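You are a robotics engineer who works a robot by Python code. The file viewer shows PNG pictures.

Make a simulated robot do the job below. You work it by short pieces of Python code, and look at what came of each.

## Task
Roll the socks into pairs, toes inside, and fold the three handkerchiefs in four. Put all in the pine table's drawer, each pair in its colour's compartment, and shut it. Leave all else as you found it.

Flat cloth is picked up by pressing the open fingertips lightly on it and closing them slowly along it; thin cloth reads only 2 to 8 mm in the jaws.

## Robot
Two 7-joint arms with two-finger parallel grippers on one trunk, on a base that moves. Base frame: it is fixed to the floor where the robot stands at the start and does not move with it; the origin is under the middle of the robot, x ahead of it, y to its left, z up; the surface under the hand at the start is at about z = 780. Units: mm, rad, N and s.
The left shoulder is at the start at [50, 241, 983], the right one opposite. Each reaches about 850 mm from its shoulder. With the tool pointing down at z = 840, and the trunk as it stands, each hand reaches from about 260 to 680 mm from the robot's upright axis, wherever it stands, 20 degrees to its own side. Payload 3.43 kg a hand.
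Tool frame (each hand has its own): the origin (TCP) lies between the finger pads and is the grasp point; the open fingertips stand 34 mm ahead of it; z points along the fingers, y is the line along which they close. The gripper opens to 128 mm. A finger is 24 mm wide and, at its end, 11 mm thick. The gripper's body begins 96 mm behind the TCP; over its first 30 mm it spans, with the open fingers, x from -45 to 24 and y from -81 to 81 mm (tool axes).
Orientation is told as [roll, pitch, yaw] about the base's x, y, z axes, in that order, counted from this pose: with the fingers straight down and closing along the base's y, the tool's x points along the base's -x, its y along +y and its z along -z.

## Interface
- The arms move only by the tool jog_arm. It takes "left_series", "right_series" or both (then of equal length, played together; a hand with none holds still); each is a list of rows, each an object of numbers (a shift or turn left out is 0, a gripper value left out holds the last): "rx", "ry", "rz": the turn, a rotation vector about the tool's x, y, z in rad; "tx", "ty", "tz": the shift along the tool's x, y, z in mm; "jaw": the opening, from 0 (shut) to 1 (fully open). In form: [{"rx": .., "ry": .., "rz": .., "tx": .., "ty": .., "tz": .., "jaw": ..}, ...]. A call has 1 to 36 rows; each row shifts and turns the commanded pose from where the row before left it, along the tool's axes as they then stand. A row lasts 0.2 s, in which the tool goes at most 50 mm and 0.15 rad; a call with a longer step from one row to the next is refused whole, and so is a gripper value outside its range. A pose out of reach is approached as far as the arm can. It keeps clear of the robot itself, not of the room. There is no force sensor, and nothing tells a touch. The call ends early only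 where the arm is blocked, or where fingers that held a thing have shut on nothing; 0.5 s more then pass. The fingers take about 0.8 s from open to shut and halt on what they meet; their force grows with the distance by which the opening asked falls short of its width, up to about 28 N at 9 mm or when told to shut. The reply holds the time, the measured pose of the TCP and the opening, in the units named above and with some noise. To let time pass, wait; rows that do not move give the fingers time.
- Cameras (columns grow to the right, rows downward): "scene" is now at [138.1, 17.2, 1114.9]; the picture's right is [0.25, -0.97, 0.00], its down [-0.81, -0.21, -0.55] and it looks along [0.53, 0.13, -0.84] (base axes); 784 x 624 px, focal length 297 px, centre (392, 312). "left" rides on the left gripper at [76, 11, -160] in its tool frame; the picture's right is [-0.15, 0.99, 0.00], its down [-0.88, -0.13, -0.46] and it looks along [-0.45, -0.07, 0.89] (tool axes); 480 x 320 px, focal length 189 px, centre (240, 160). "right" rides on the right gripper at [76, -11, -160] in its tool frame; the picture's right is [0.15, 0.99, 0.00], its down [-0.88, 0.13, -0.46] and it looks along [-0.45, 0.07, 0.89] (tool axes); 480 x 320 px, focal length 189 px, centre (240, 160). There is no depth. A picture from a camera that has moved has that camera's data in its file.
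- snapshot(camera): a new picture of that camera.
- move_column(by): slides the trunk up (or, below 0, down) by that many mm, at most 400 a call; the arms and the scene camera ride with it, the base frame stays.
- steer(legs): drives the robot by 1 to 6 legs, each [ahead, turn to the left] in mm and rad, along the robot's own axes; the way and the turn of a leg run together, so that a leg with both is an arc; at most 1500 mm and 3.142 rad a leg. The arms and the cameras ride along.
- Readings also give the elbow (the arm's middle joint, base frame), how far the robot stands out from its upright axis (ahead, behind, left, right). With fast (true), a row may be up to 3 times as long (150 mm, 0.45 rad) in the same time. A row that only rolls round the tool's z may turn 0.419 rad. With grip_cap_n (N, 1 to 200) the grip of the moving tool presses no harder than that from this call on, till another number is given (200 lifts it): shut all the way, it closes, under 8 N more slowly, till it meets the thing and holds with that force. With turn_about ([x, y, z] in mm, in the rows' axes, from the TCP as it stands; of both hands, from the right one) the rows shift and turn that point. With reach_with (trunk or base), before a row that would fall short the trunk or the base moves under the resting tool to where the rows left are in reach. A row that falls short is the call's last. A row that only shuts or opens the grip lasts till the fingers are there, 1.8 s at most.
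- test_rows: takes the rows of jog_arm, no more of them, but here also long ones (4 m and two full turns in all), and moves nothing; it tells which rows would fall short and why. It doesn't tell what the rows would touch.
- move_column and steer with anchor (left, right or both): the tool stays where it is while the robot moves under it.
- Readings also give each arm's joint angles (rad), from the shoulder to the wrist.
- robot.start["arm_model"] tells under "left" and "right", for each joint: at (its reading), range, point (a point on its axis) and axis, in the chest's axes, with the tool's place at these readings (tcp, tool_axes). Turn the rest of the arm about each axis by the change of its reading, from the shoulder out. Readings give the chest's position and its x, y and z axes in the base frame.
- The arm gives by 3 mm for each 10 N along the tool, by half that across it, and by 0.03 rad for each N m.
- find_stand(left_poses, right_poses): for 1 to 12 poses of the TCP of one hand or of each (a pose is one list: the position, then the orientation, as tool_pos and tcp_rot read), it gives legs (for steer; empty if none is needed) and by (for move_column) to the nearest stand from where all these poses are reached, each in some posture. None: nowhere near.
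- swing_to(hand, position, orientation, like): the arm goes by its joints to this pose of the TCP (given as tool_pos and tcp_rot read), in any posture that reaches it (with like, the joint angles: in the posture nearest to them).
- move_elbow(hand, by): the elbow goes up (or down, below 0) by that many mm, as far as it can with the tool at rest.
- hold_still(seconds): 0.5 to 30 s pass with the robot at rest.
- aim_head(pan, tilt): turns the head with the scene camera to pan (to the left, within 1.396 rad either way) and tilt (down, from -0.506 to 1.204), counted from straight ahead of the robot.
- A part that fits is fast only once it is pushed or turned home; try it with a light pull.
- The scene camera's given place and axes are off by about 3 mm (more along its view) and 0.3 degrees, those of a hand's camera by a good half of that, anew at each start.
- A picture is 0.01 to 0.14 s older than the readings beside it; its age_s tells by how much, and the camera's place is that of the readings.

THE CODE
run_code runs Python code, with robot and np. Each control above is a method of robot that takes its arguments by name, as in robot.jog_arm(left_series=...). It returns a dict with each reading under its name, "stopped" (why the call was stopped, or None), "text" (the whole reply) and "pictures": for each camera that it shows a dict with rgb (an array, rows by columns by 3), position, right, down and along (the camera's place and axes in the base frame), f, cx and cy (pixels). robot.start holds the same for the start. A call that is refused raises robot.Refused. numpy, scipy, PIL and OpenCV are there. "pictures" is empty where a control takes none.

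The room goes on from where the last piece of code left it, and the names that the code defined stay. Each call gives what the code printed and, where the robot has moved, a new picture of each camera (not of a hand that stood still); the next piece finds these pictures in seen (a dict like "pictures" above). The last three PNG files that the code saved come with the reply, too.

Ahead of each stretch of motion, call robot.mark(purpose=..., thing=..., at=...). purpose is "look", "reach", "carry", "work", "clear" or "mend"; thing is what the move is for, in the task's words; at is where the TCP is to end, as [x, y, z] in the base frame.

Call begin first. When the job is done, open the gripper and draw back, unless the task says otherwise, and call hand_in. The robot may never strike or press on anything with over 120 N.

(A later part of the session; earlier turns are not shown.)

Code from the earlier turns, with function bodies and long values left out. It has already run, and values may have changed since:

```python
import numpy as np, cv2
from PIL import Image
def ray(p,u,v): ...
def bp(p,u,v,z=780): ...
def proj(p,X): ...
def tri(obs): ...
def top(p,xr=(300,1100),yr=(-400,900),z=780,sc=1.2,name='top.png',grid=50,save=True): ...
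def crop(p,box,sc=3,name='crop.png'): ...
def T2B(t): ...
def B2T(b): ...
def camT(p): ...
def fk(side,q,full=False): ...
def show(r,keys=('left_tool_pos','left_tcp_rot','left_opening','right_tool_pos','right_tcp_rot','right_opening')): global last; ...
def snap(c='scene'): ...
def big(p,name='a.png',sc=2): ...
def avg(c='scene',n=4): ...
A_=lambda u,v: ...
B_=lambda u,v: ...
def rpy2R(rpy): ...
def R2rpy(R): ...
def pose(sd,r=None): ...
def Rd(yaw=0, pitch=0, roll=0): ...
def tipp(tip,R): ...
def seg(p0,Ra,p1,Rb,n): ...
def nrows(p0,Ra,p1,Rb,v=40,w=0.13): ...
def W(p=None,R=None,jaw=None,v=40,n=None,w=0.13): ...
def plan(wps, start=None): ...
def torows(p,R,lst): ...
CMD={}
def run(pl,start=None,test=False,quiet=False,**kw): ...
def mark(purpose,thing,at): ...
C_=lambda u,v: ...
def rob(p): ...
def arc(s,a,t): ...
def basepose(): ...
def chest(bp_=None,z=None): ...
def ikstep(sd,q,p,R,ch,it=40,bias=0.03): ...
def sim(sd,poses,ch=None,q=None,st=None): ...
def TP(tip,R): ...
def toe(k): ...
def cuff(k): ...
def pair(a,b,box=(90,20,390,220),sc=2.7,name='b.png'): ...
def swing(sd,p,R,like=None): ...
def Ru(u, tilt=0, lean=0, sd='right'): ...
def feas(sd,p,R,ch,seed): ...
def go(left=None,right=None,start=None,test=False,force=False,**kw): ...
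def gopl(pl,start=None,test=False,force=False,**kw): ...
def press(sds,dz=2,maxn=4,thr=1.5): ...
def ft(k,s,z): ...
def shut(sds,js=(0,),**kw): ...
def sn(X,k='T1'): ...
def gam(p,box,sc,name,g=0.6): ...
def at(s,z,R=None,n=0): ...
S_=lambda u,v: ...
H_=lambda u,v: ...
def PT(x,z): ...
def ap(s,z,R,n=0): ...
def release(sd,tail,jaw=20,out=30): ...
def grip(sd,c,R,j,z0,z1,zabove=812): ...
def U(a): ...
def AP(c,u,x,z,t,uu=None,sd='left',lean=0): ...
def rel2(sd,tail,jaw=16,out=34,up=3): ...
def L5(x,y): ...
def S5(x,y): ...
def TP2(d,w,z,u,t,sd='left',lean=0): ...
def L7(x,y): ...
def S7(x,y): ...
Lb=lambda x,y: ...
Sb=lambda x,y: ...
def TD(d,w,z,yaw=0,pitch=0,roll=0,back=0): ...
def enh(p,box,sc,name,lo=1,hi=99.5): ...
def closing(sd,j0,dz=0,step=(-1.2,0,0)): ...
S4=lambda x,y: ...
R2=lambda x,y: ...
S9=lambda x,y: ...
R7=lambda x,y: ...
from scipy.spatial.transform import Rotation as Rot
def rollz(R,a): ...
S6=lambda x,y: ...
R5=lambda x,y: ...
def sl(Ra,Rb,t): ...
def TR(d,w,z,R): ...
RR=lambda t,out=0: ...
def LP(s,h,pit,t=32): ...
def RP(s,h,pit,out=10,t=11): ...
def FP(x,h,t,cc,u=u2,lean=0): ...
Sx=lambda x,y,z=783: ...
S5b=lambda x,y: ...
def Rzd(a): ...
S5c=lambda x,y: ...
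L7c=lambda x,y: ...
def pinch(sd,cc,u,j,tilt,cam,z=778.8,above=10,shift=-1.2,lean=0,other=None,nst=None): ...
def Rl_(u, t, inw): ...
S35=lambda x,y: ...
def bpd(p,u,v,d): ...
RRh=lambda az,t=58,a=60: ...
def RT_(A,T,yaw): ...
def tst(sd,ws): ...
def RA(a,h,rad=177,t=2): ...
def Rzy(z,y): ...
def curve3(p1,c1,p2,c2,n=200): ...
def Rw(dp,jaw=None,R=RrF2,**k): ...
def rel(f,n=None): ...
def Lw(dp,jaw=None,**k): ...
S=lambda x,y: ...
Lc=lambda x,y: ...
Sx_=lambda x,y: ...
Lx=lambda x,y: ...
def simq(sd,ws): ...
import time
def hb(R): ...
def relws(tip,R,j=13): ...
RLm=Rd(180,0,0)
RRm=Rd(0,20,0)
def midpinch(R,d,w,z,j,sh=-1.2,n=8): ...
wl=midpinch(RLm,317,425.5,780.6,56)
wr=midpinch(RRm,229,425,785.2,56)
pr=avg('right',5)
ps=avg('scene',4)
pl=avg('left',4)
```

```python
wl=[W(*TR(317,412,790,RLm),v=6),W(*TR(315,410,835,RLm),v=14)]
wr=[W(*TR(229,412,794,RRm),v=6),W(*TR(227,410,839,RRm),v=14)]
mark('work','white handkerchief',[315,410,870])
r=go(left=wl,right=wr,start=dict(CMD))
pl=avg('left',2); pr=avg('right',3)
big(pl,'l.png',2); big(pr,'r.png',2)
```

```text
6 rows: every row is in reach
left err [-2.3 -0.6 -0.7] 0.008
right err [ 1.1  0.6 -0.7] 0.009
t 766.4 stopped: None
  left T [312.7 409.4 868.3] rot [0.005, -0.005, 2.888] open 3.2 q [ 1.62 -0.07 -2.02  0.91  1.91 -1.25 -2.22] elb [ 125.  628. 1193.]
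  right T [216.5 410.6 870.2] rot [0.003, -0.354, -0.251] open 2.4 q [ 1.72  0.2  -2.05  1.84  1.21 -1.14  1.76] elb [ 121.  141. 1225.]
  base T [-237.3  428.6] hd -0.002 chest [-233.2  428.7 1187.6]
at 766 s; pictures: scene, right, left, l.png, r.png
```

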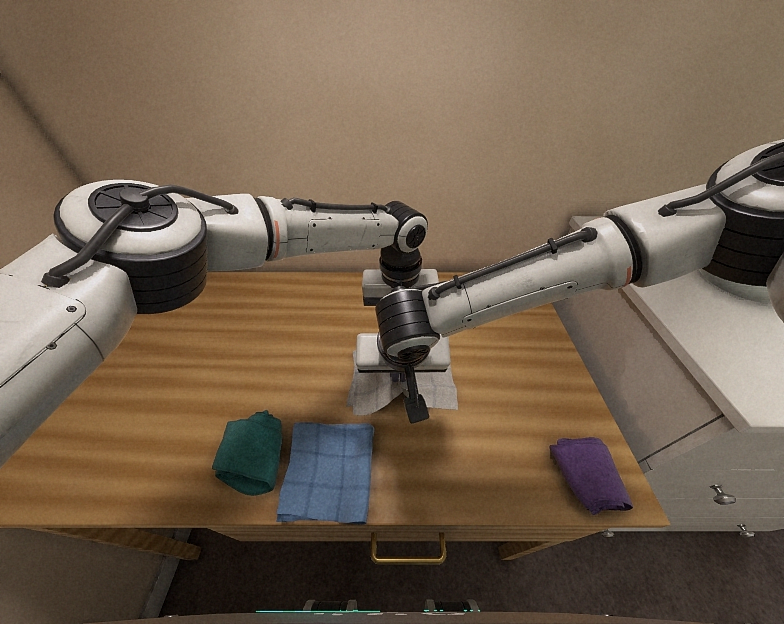

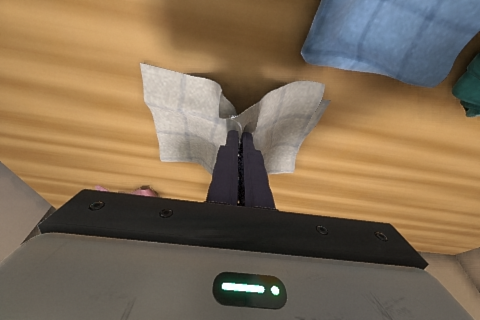

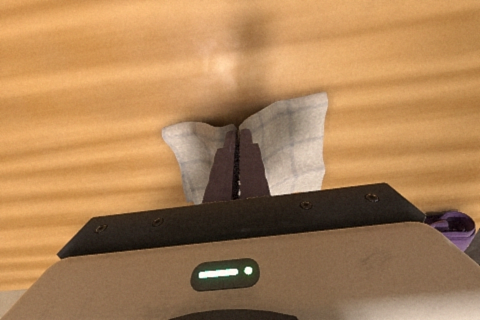

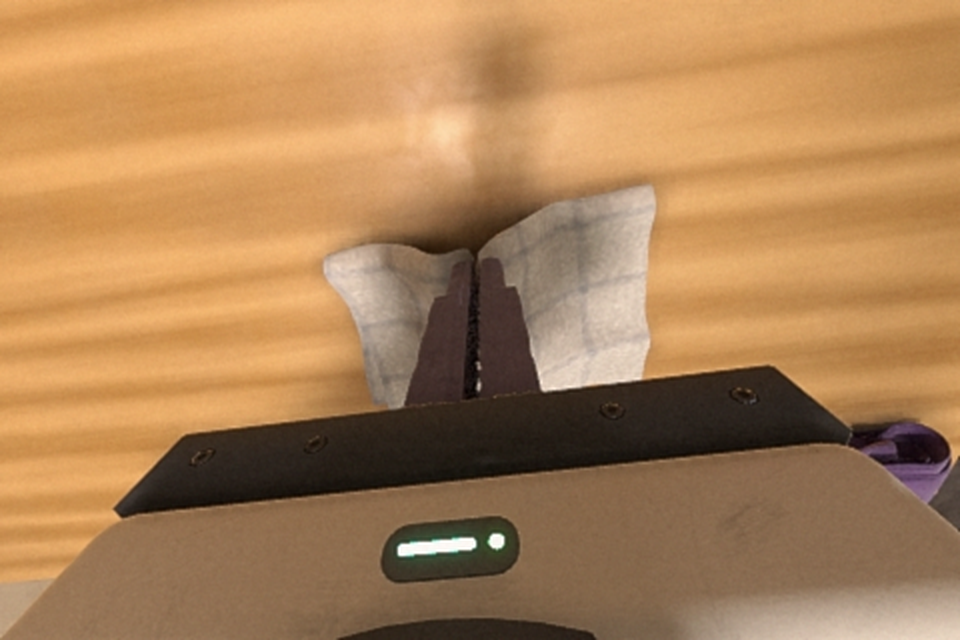

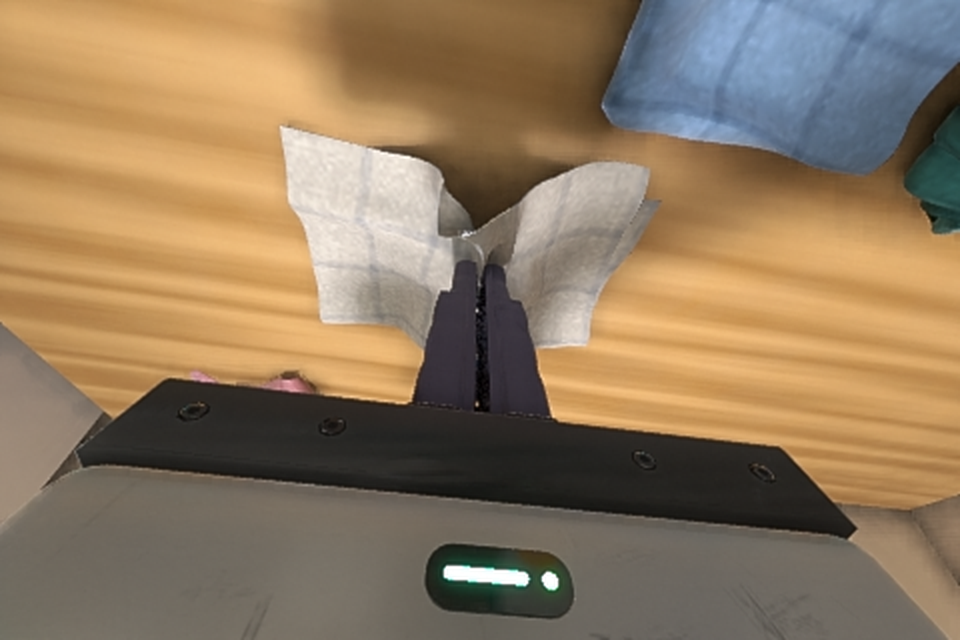

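```python
def pair(cd,cw,z,phi,t=0,sp=87,pn=20,pf=0):
    u=np.array([np.cos(np.radians(phi)),np.sin(np.radians(phi)),0])
    ax=Rot.from_rotvec(-np.radians(t)*np.array([0,1,0])).as_matrix()   # fingers toward +d by t
    c=np.array([cd,cw,z],float)
    RL=ax@Rd(180+phi,pf,0); RR=ax@Rd(phi,pn,0)
    return (tipp(c+u*sp/2,RL),RL),(tipp(c-u*sp/2+[0,0,4],RR),RR)
print(pair(0,0,0,90,12)[0][1][:,2])
path=[(268,402,880,0,0),(262,385,925,6,0),(255,345,935,28,0),(245,290,935,58,0),(232,250,932,82,0),(218,242,924,90,2),(185,242,900,90,5),(150,242,868,90,8),(115,242,836,90,11),(85,242,810,90,13),(66,242,797,90,14)]
wl=[W(*pair(*p)[0],v=22) for p in path]; wr=[W(*pair(*p)[1],v=22) for p in path]
r=go(left=wl,right=wr,start=dict(CMD),test=True); print(r['text'])
print(simq('left',wl)); print(simq('right',wr))
```

```text
[ 0.20791169  0.         -0.9781476 ]
32 rows: every row is in reach
every row is in reach
[ 1.58253342 -0.36733993 -1.99101085  1.64254024  1.31899255 -1.26102818
  0.5266839 ]
[ 1.39583765  1.50549997 -2.04725902  2.43602862  1.00449289 -0.75394781
 -0.55389453]
at 766 s; pictures: scene
```

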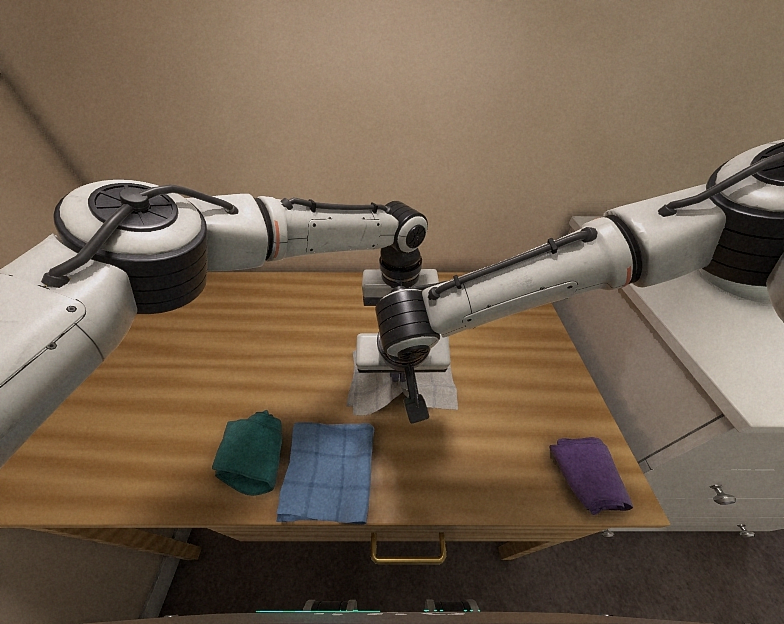

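```python
mark('work','white handkerchief',[238,293,966])
wl=[W(*pair(*p)[0],v=18,w=0.11) for p in path]; wr=[W(*pair(*p)[1],v=18,w=0.11) for p in path]
r=go(left=wl[:5],right=wr[:5],start=dict(CMD))
time.sleep(0.8)
pl=avg('left',2); pr=avg('right',3)
big(pl,'l.png',2); big(pr,'r.png',2)
```

```text
19 rows: every row is in reach
left err [-0.5 -0.6 -0.6] 0.005
right err [ 2.   1.6 -1.3] 0.009
t 771.5 stopped: None
  left T [237.6 292.5 965.4] rot [0.0, -0.005, -1.965] open 3.2 q [ 1.59 -0.27 -1.56  0.92  1.58 -1.58 -0.51] elb [ 111.  566. 1196.]
  right T [226.3 197.  966.6] rot [-0.007, -0.347, 1.183] open 2.4 q [ 1.84  1.04 -1.91  1.83  1.9  -1.16 -0.75] elb [ -17.  -71. 1228.]
  base T [-237.3  428.6] hd -0.002 chest [-233.   428.8 1189.1]
at 772 s; pictures: scene, right, left, l.png, r.png
```

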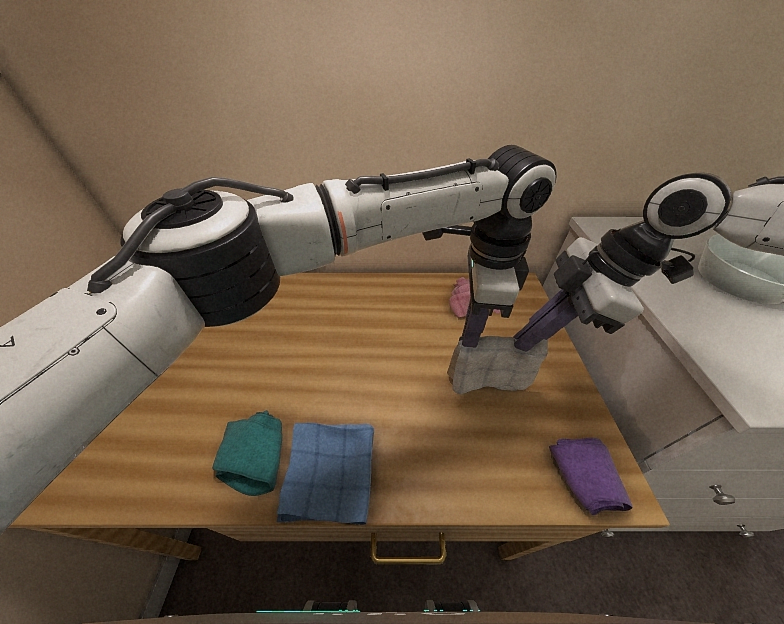

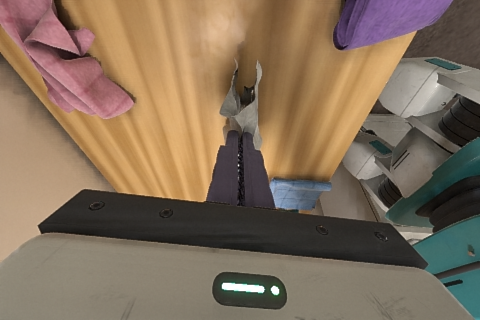

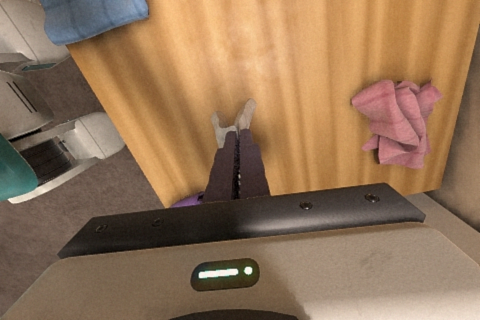

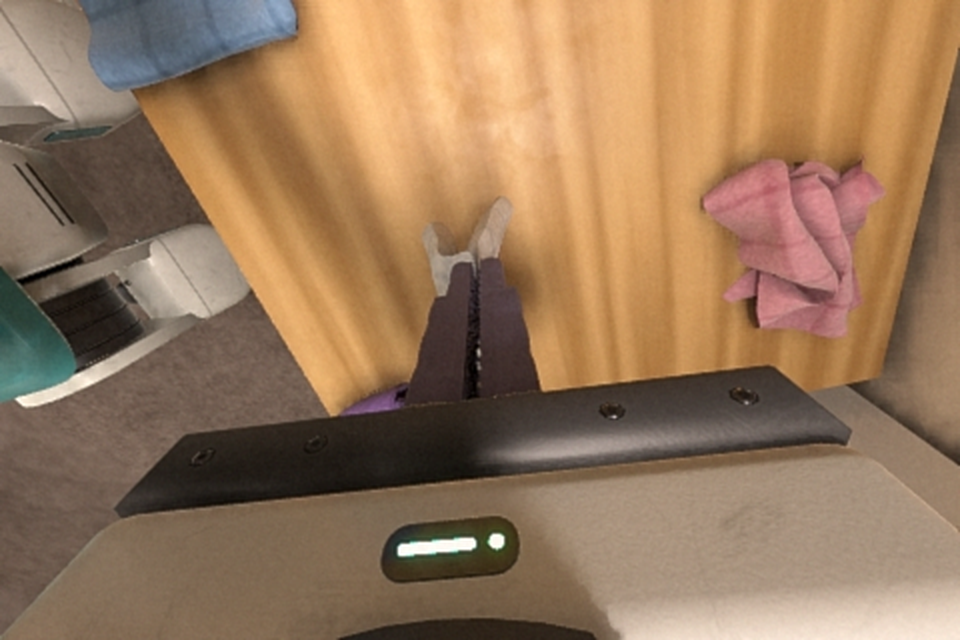

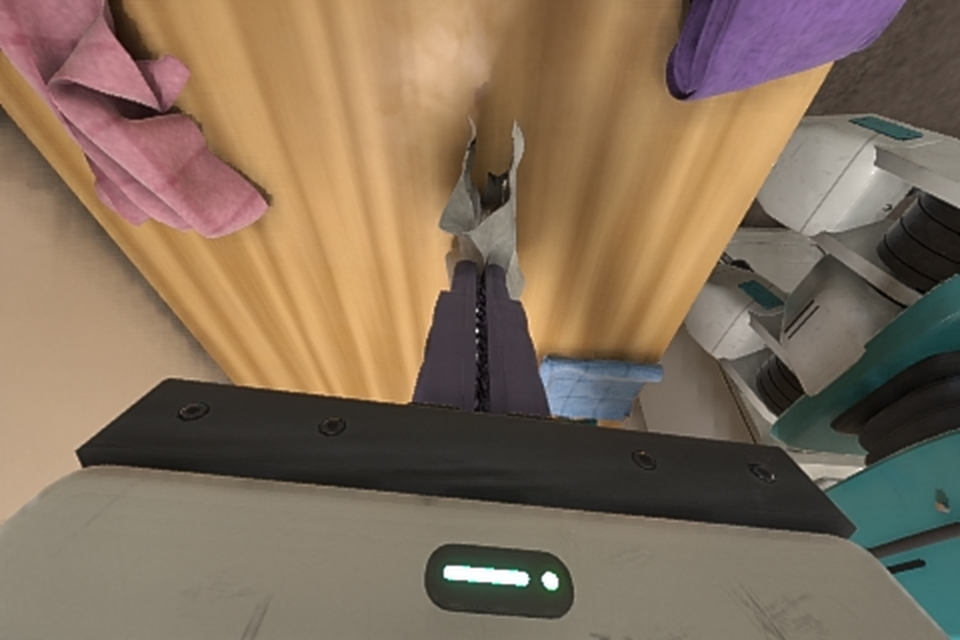

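```python
path2=[(240,243,918,89,0),(232,242,907,90,1),(208,242,900,90,3),(178,242,890,90,5),(150,242,868,90,8),(116,242,836,90,11),(86,242,810,90,13),(64,242,796,90,14)]
wl=[W(*pair(*p)[0],v=16,w=0.11) for p in path2]; wr=[W(*pair(*p)[1],v=16,w=0.11) for p in path2]
mark('carry','white handkerchief',[56,285,829])
r=go(left=wl,right=wr,start=dict(CMD))
pl=avg('left',2); pr=avg('right',3)
big(pl,'l.png',2); big(pr,'r.png',2)
```

```text
20 rows: every row is in reach
left err [-1.1 -1.6  0.4] 0.004
right err [ 1.9 -0.  -1.9] 0.007
t 777.1 stopped: None
  left T [ 54.7 283.9 829.4] rot [0.248, 0.0, -1.829] open 3.2 q [ 1.23 -0.27 -1.77  1.64  1.01 -1.59  0.4 ] elb [  94.  568. 1088.]
  right T [ 58.1 186.8 829.1] rot [-0.265, -0.34, 1.408] open 2.4 q [ 1.49  1.49 -2.16  2.43  0.98 -0.73 -0.54] elb [-145. -120. 1175.]
  base T [-237.3  428.6] hd -0.002 chest [-233.2  428.6 1189.3]
at 777 s; pictures: scene, right, left, l.png, r.png
```

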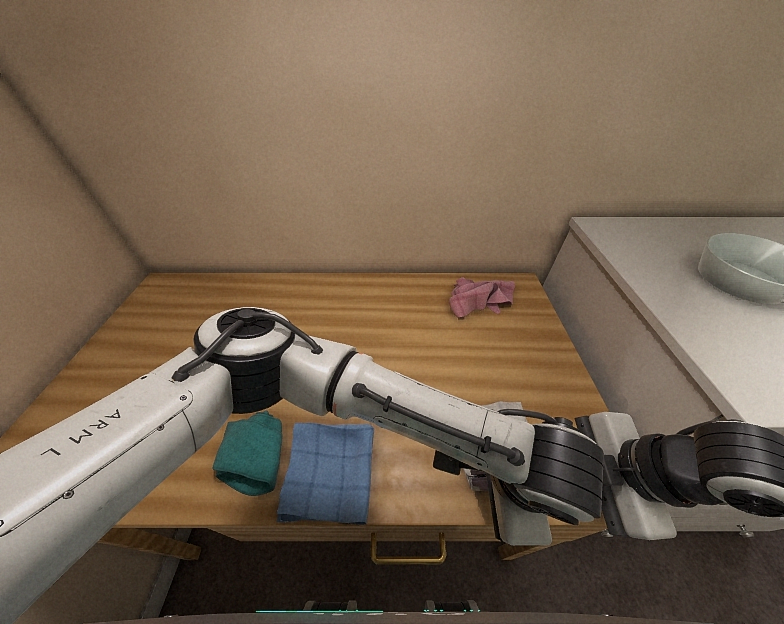

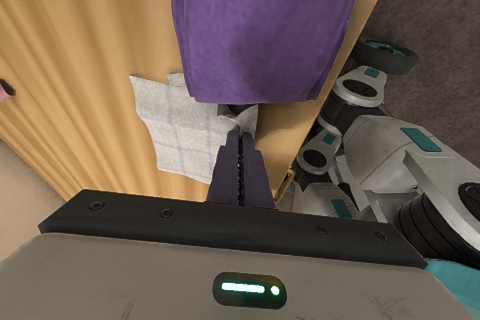

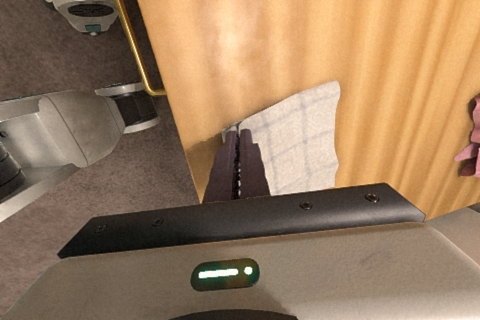

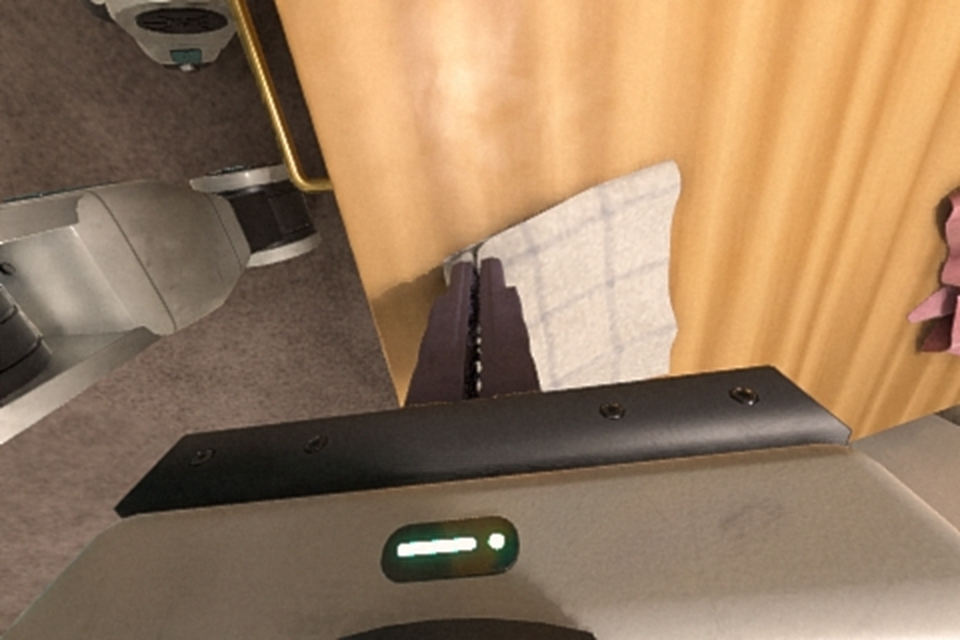

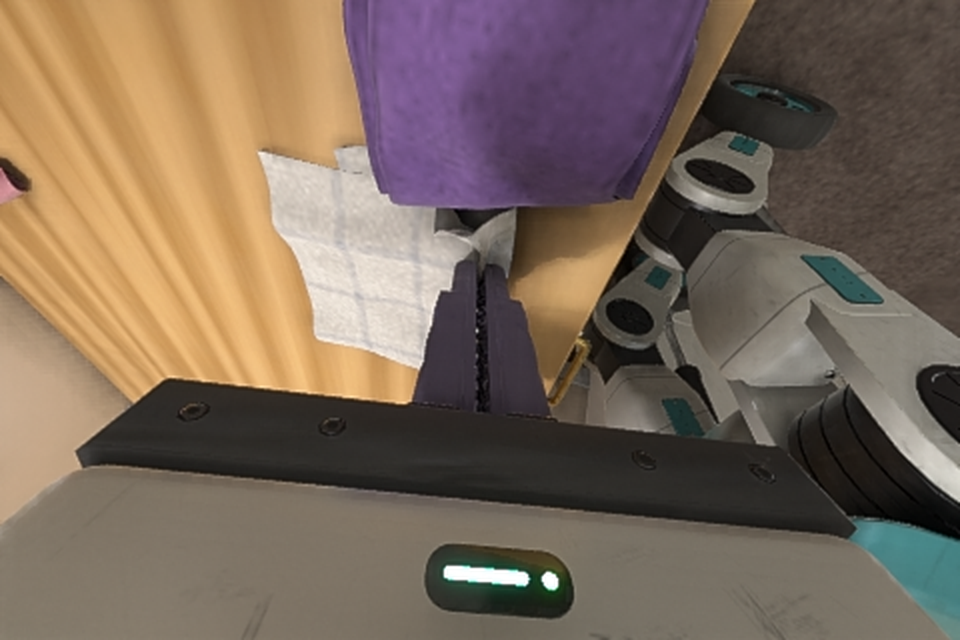

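```python
pr=avg('right',5); pl=avg('left',5)
gam(pr,(120,60,280,200),6,'r.png',1.2)
gam(pl,(205,70,360,200),6,'l.png',1.2)
a=top(pr,(0,240),(100,340),786,2.2,'top.png',save=False); b=top(pl,(0,240),(100,340),786,2.2,'top.png',save=False)
Image.fromarray(np.hstack([a,b])).save('top.png')
```

```text
at 777 s; pictures: r.png, l.png, top.png
```

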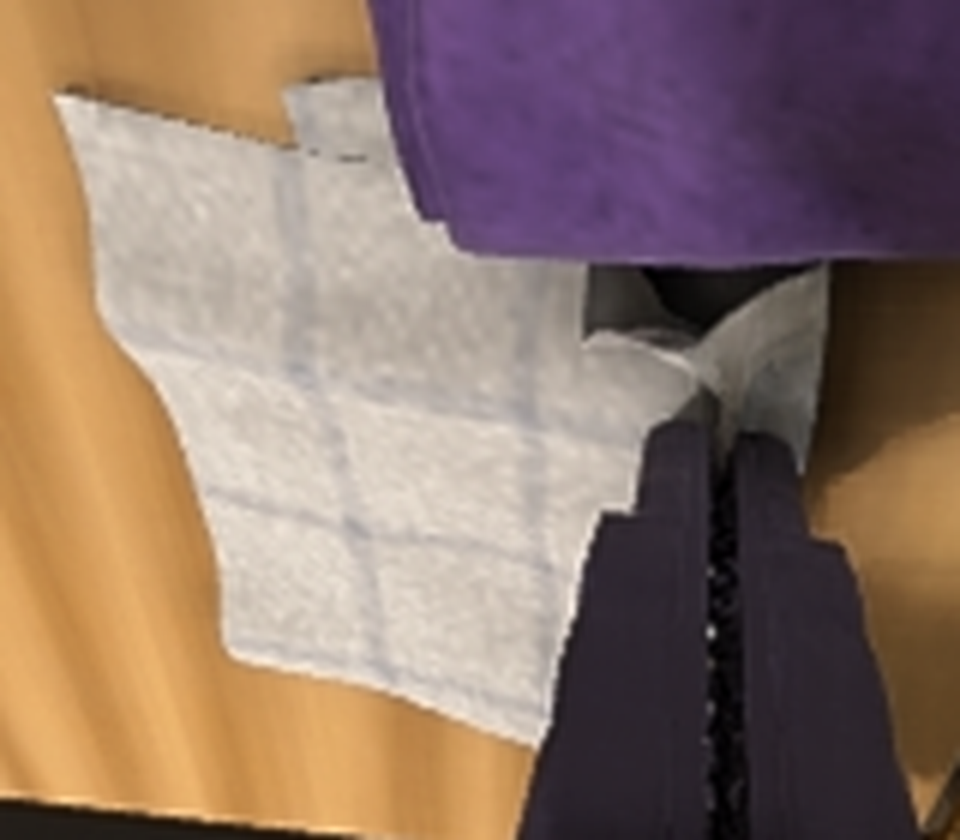

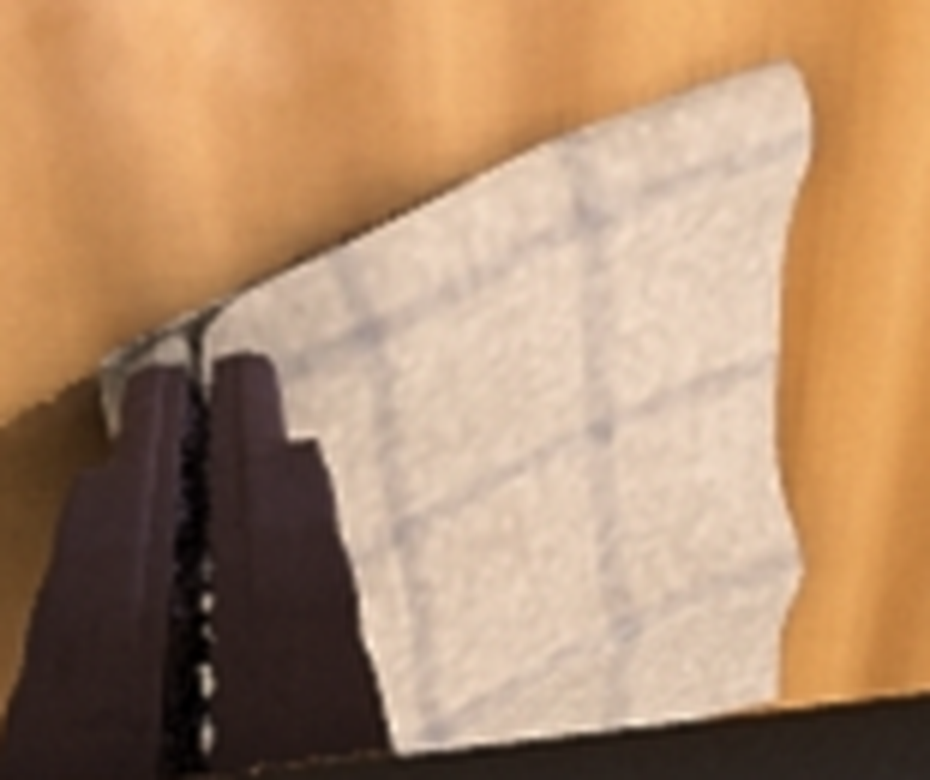

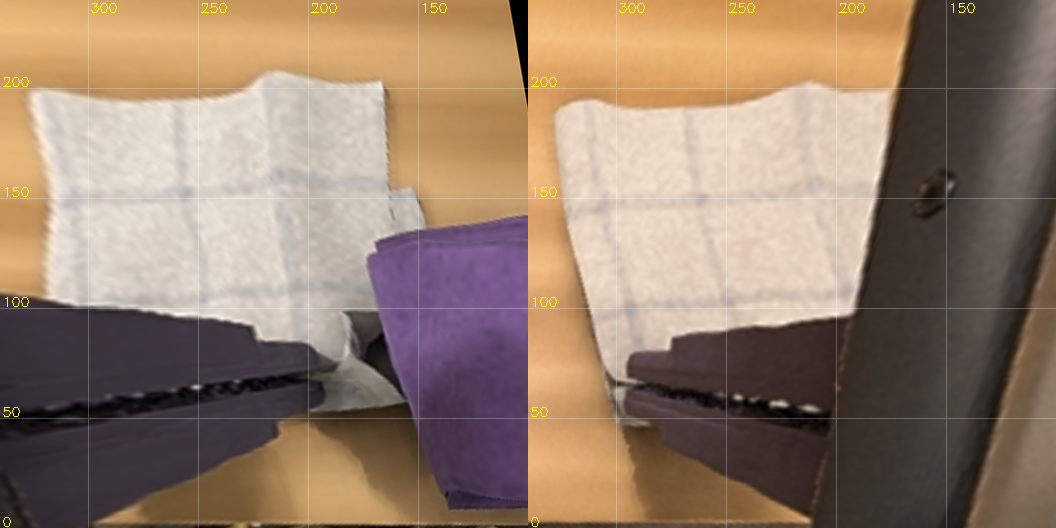

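```python
path3=[(88,243,815,90,14),(125,245,855,90,17),(175,248,905,90,28),(240,250,935,90,48),(300,250,932,90,68),(328,250,915,90,80)]
path4=[(326,250,895,90,80),(305,250,878,90,78),(277,249,862,90,68),(250,248,840,90,57),(225,247,815,90,46),(205,246,799,90,39)]
path5=[(150,244,797,90,30),(100,243,797,90,21),(60,242,797,90,14)]
PP=path3+path4+path5
wl=[W(*pair(*p)[0],v=20,w=0.12) for p in PP]; wr=[W(*pair(*p)[1],v=20,w=0.12) for p in PP]
print(tst('left',wl)); print(tst('right',wr))
r=go(left=wl[:6],right=wr[:6],start=dict(CMD),test=True); print(r['text'])
for k in (4,6,8,10,12,15): print(k,simq('left',wl[:k]).round(2),simq('right',wr[:k]).round(2))
```

```text
(38, 'every row is in reach')
(38, 'every row is in reach')
18 rows: every row is in reach
every row is in reach
4 [ 1.58 -0.24 -1.81  1.65  0.78 -1.64  0.39] [ 1.56  1.44 -1.9   2.4   0.6  -0.65 -0.32]
6 [ 1.35 -0.34 -2.15  1.34  0.15 -1.65  0.56] [ 1.    1.2  -1.74  2.04 -0.93 -0.69  0.65]
8 [ 1.21 -0.33 -2.12  1.32  0.04 -1.68  0.53] [ 0.91  1.19 -1.75  2.02 -1.01 -0.73  0.7 ]
10 [ 1.19 -0.26 -1.93  1.49  0.28 -1.66  0.39] [ 1.05  1.31 -1.82  2.2  -0.38 -0.58  0.32]
12 [ 1.14 -0.22 -1.8   1.5   0.49 -1.6   0.27] [ 1.23  1.32 -1.96  2.22  0.26 -0.53 -0.08]
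15 [ 1.04 -0.24 -1.64  1.65  0.83 -1.74  0.29] [ 1.36  1.52 -2.03  2.45  0.98 -0.75 -0.55]
at 777 s; pictures: scene
```

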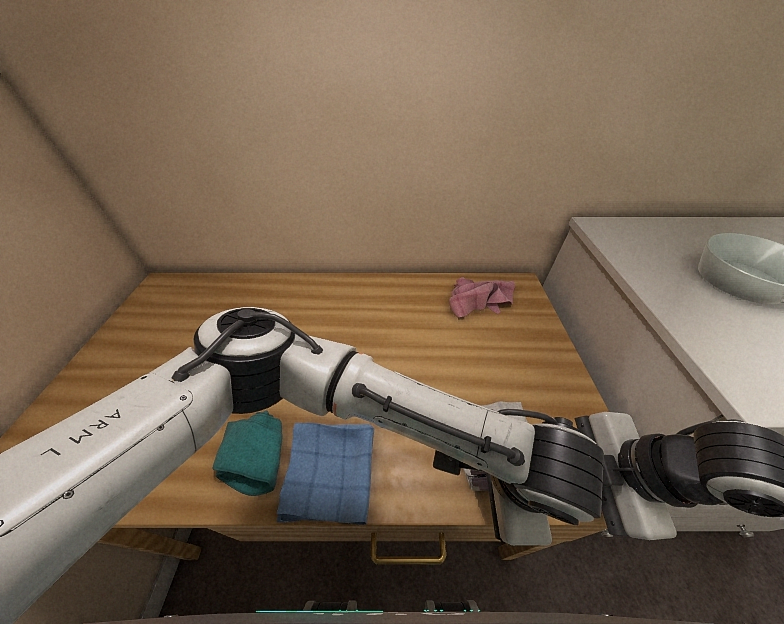

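```python
mark('mend','white handkerchief',[295,293,921])
r=go(left=wl[:6],right=wr[:6],start=dict(CMD))
time.sleep(0.8)
pl=avg('left',3); pr=avg('right',3)
gam(pl,(160,40,360,200),5,'l.png',1.1); gam(pr,(120,40,320,200),5,'r.png',1.1)
```

```text
18 rows: every row is in reach
left err [-0.8  0.1  0.2] 0.005
right err [ 1.8  1.7 -0.4] 0.004
t 781.7 stopped: None
  left T [293.8 293.6 921.1] rot [1.398, -0.002, -1.831] open 3.1 q [ 1.27 -0.29 -2.06  1.35  0.02 -1.66  0.47] elb [  94.  563. 1093.]
  right T [298.3 196.6 924.1] rot [-1.407, -0.059, 1.663] open 2.4 q [ 1.06  1.19 -1.8   2.03 -0.92 -0.7   0.67] elb [ -70.  -94. 1119.]
  base T [-237.3  428.6] hd -0.002 chest [-233.1  428.7 1188. ]
at 783 s; pictures: scene, right, left, l.png, r.png
```

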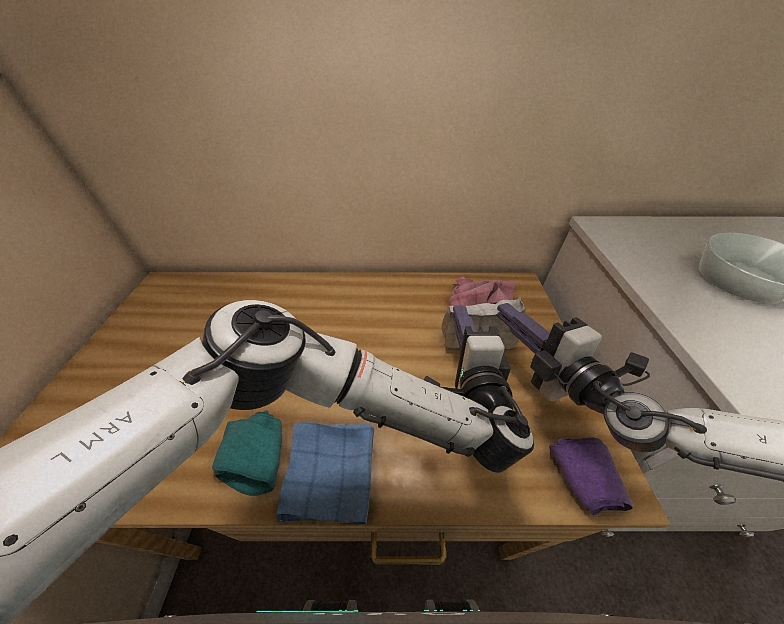

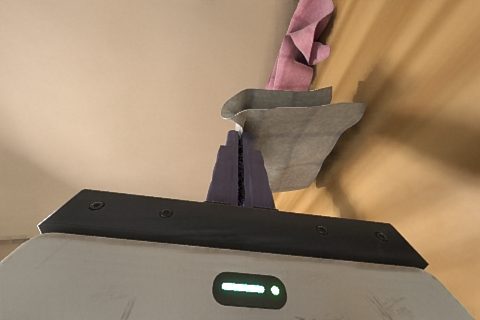

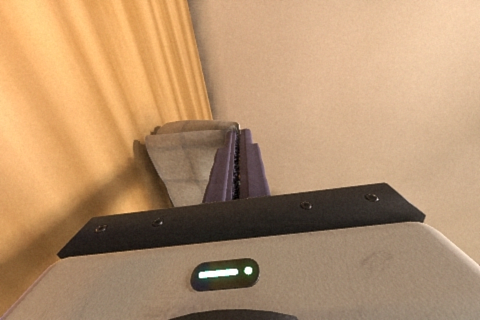

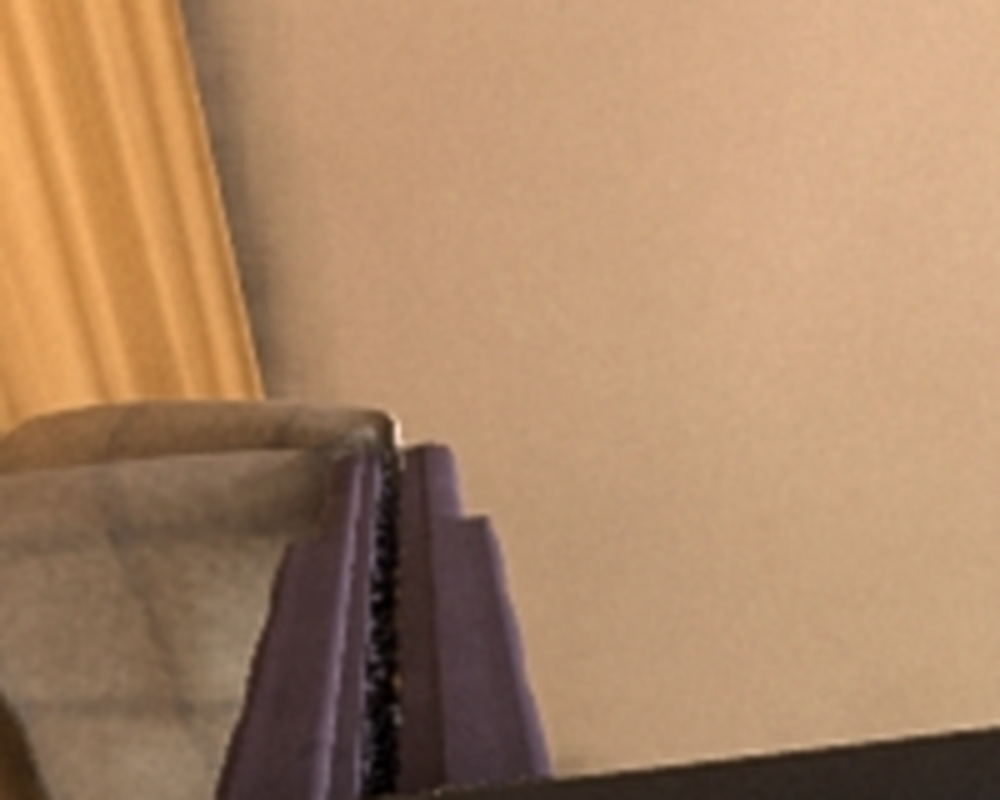

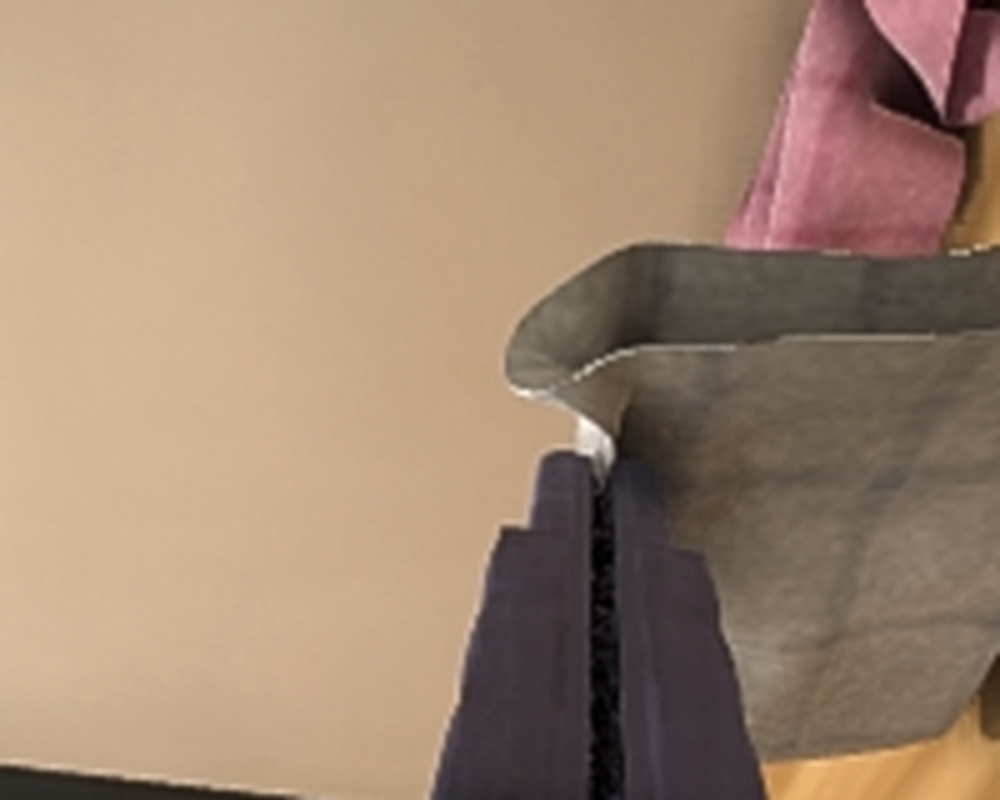

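```python
path4=[(320,250,900,90,80),(295,250,890,90,79),(268,249,872,90,72),(243,248,848,90,61),(218,247,822,90,49),(196,246,801,90,40)]
wl=[W(*pair(*p)[0],v=16,w=0.12) for p in path4]; wr=[W(*pair(*p)[1],v=16,w=0.12) for p in path4]
mark('mend','white handkerchief',[174,290,827])
r=go(left=wl,right=wr,start=dict(CMD))
pl=avg('left',3); pr=avg('right',3)
big(pl,'l.png',2); big(pr,'r.png',2)
a=top(pr,(140,380),(100,340),786,2.2,'top.png',save=False); b=top(pl,(140,380),(100,340),786,2.2,'top.png',save=False)
Image.fromarray(np.hstack([a,b])).save('top.png')
```

```text
12 rows: every row is in reach
left err [-1.2 -0.7 -0. ] 0.004
right err [ 1.9  1.  -1.2] 0.01
t 785.5 stopped: None
  left T [172.9 288.8 827. ] rot [0.698, -0.002, -1.831] open 3.1 q [ 1.01 -0.21 -1.71  1.53  0.34 -1.68  0.19] elb [  70.  586. 1027.]
  right T [177.4 191.8 828.3] rot [-0.737, -0.267, 1.552] open 2.2 q [ 1.27  1.33 -2.03  2.25  0.15 -0.53  0.01] elb [-100. -110. 1153.]
  base T [-237.3  428.6] hd -0.002 chest [-233.1  428.6 1188.2]
at 786 s; pictures: scene, right, left, l.png, r.png, top.png
```

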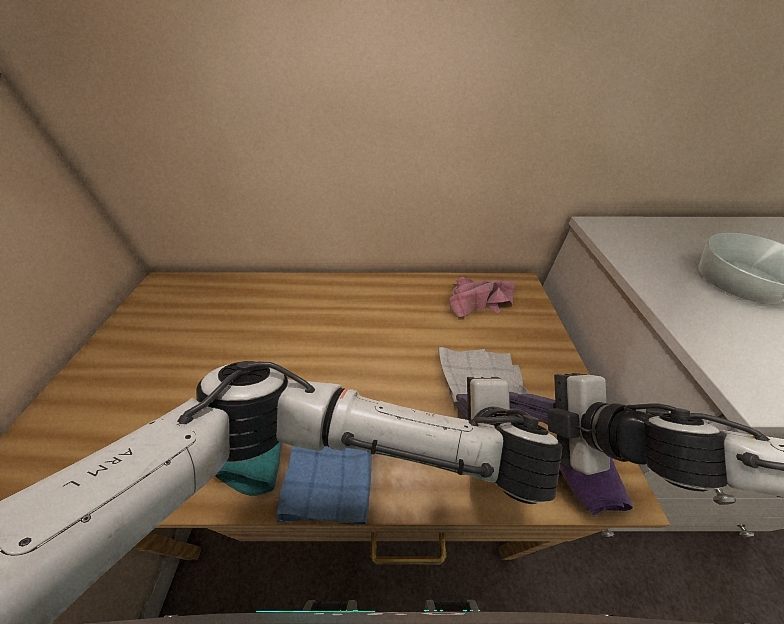

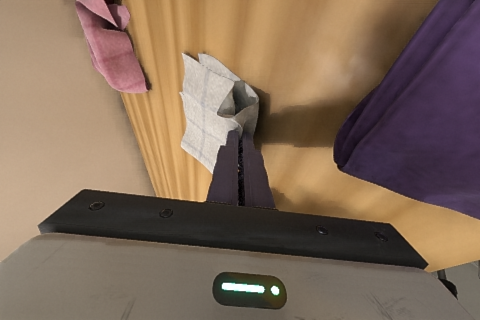

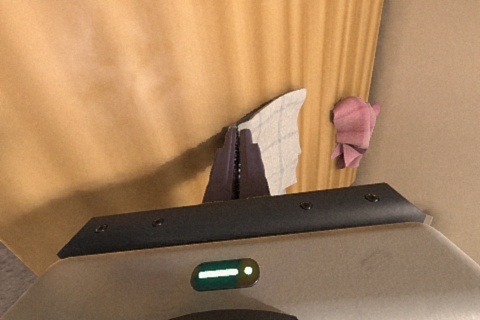

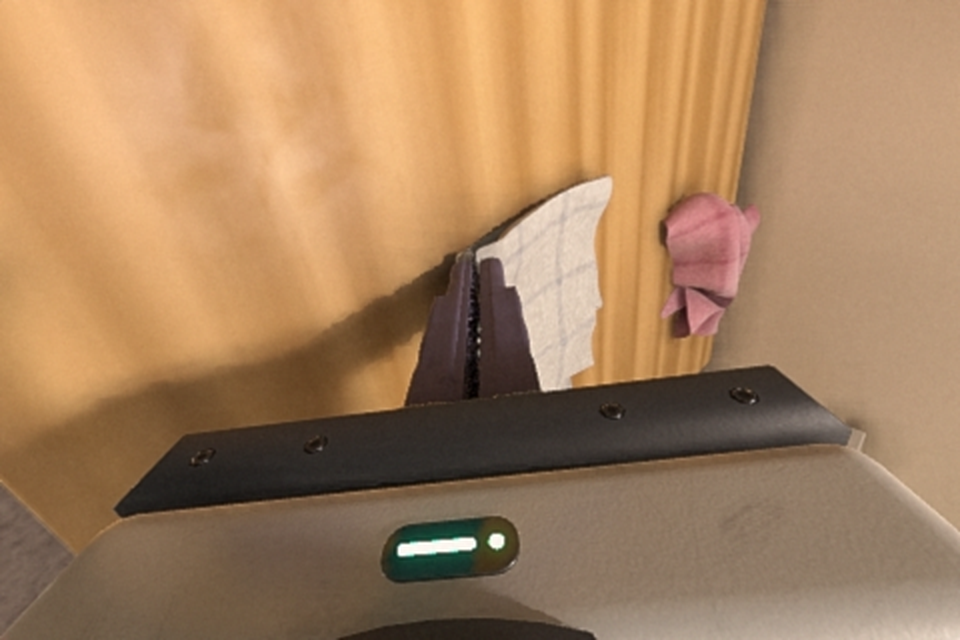

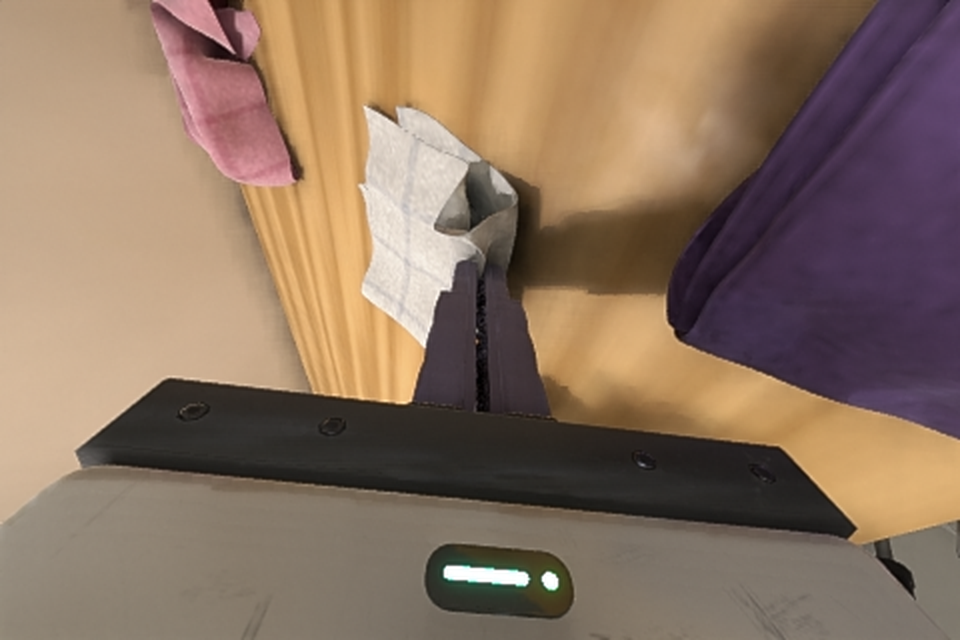

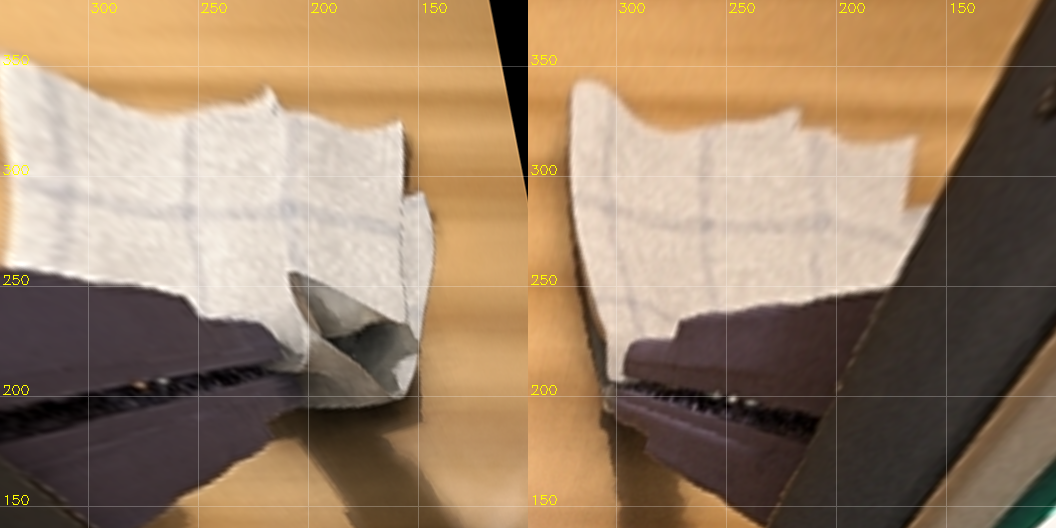

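```python
ps=avg('scene',5)
gam(ps,(425,335,545,415),9,'a.png',1.0)
gam(pr,(170,40,280,150),9,'r.png',1.1)
top(ps,(180,400),(100,360),786,3.5,'top.png')
```

```text
at 786 s; pictures: a.png, r.png, top.png
```

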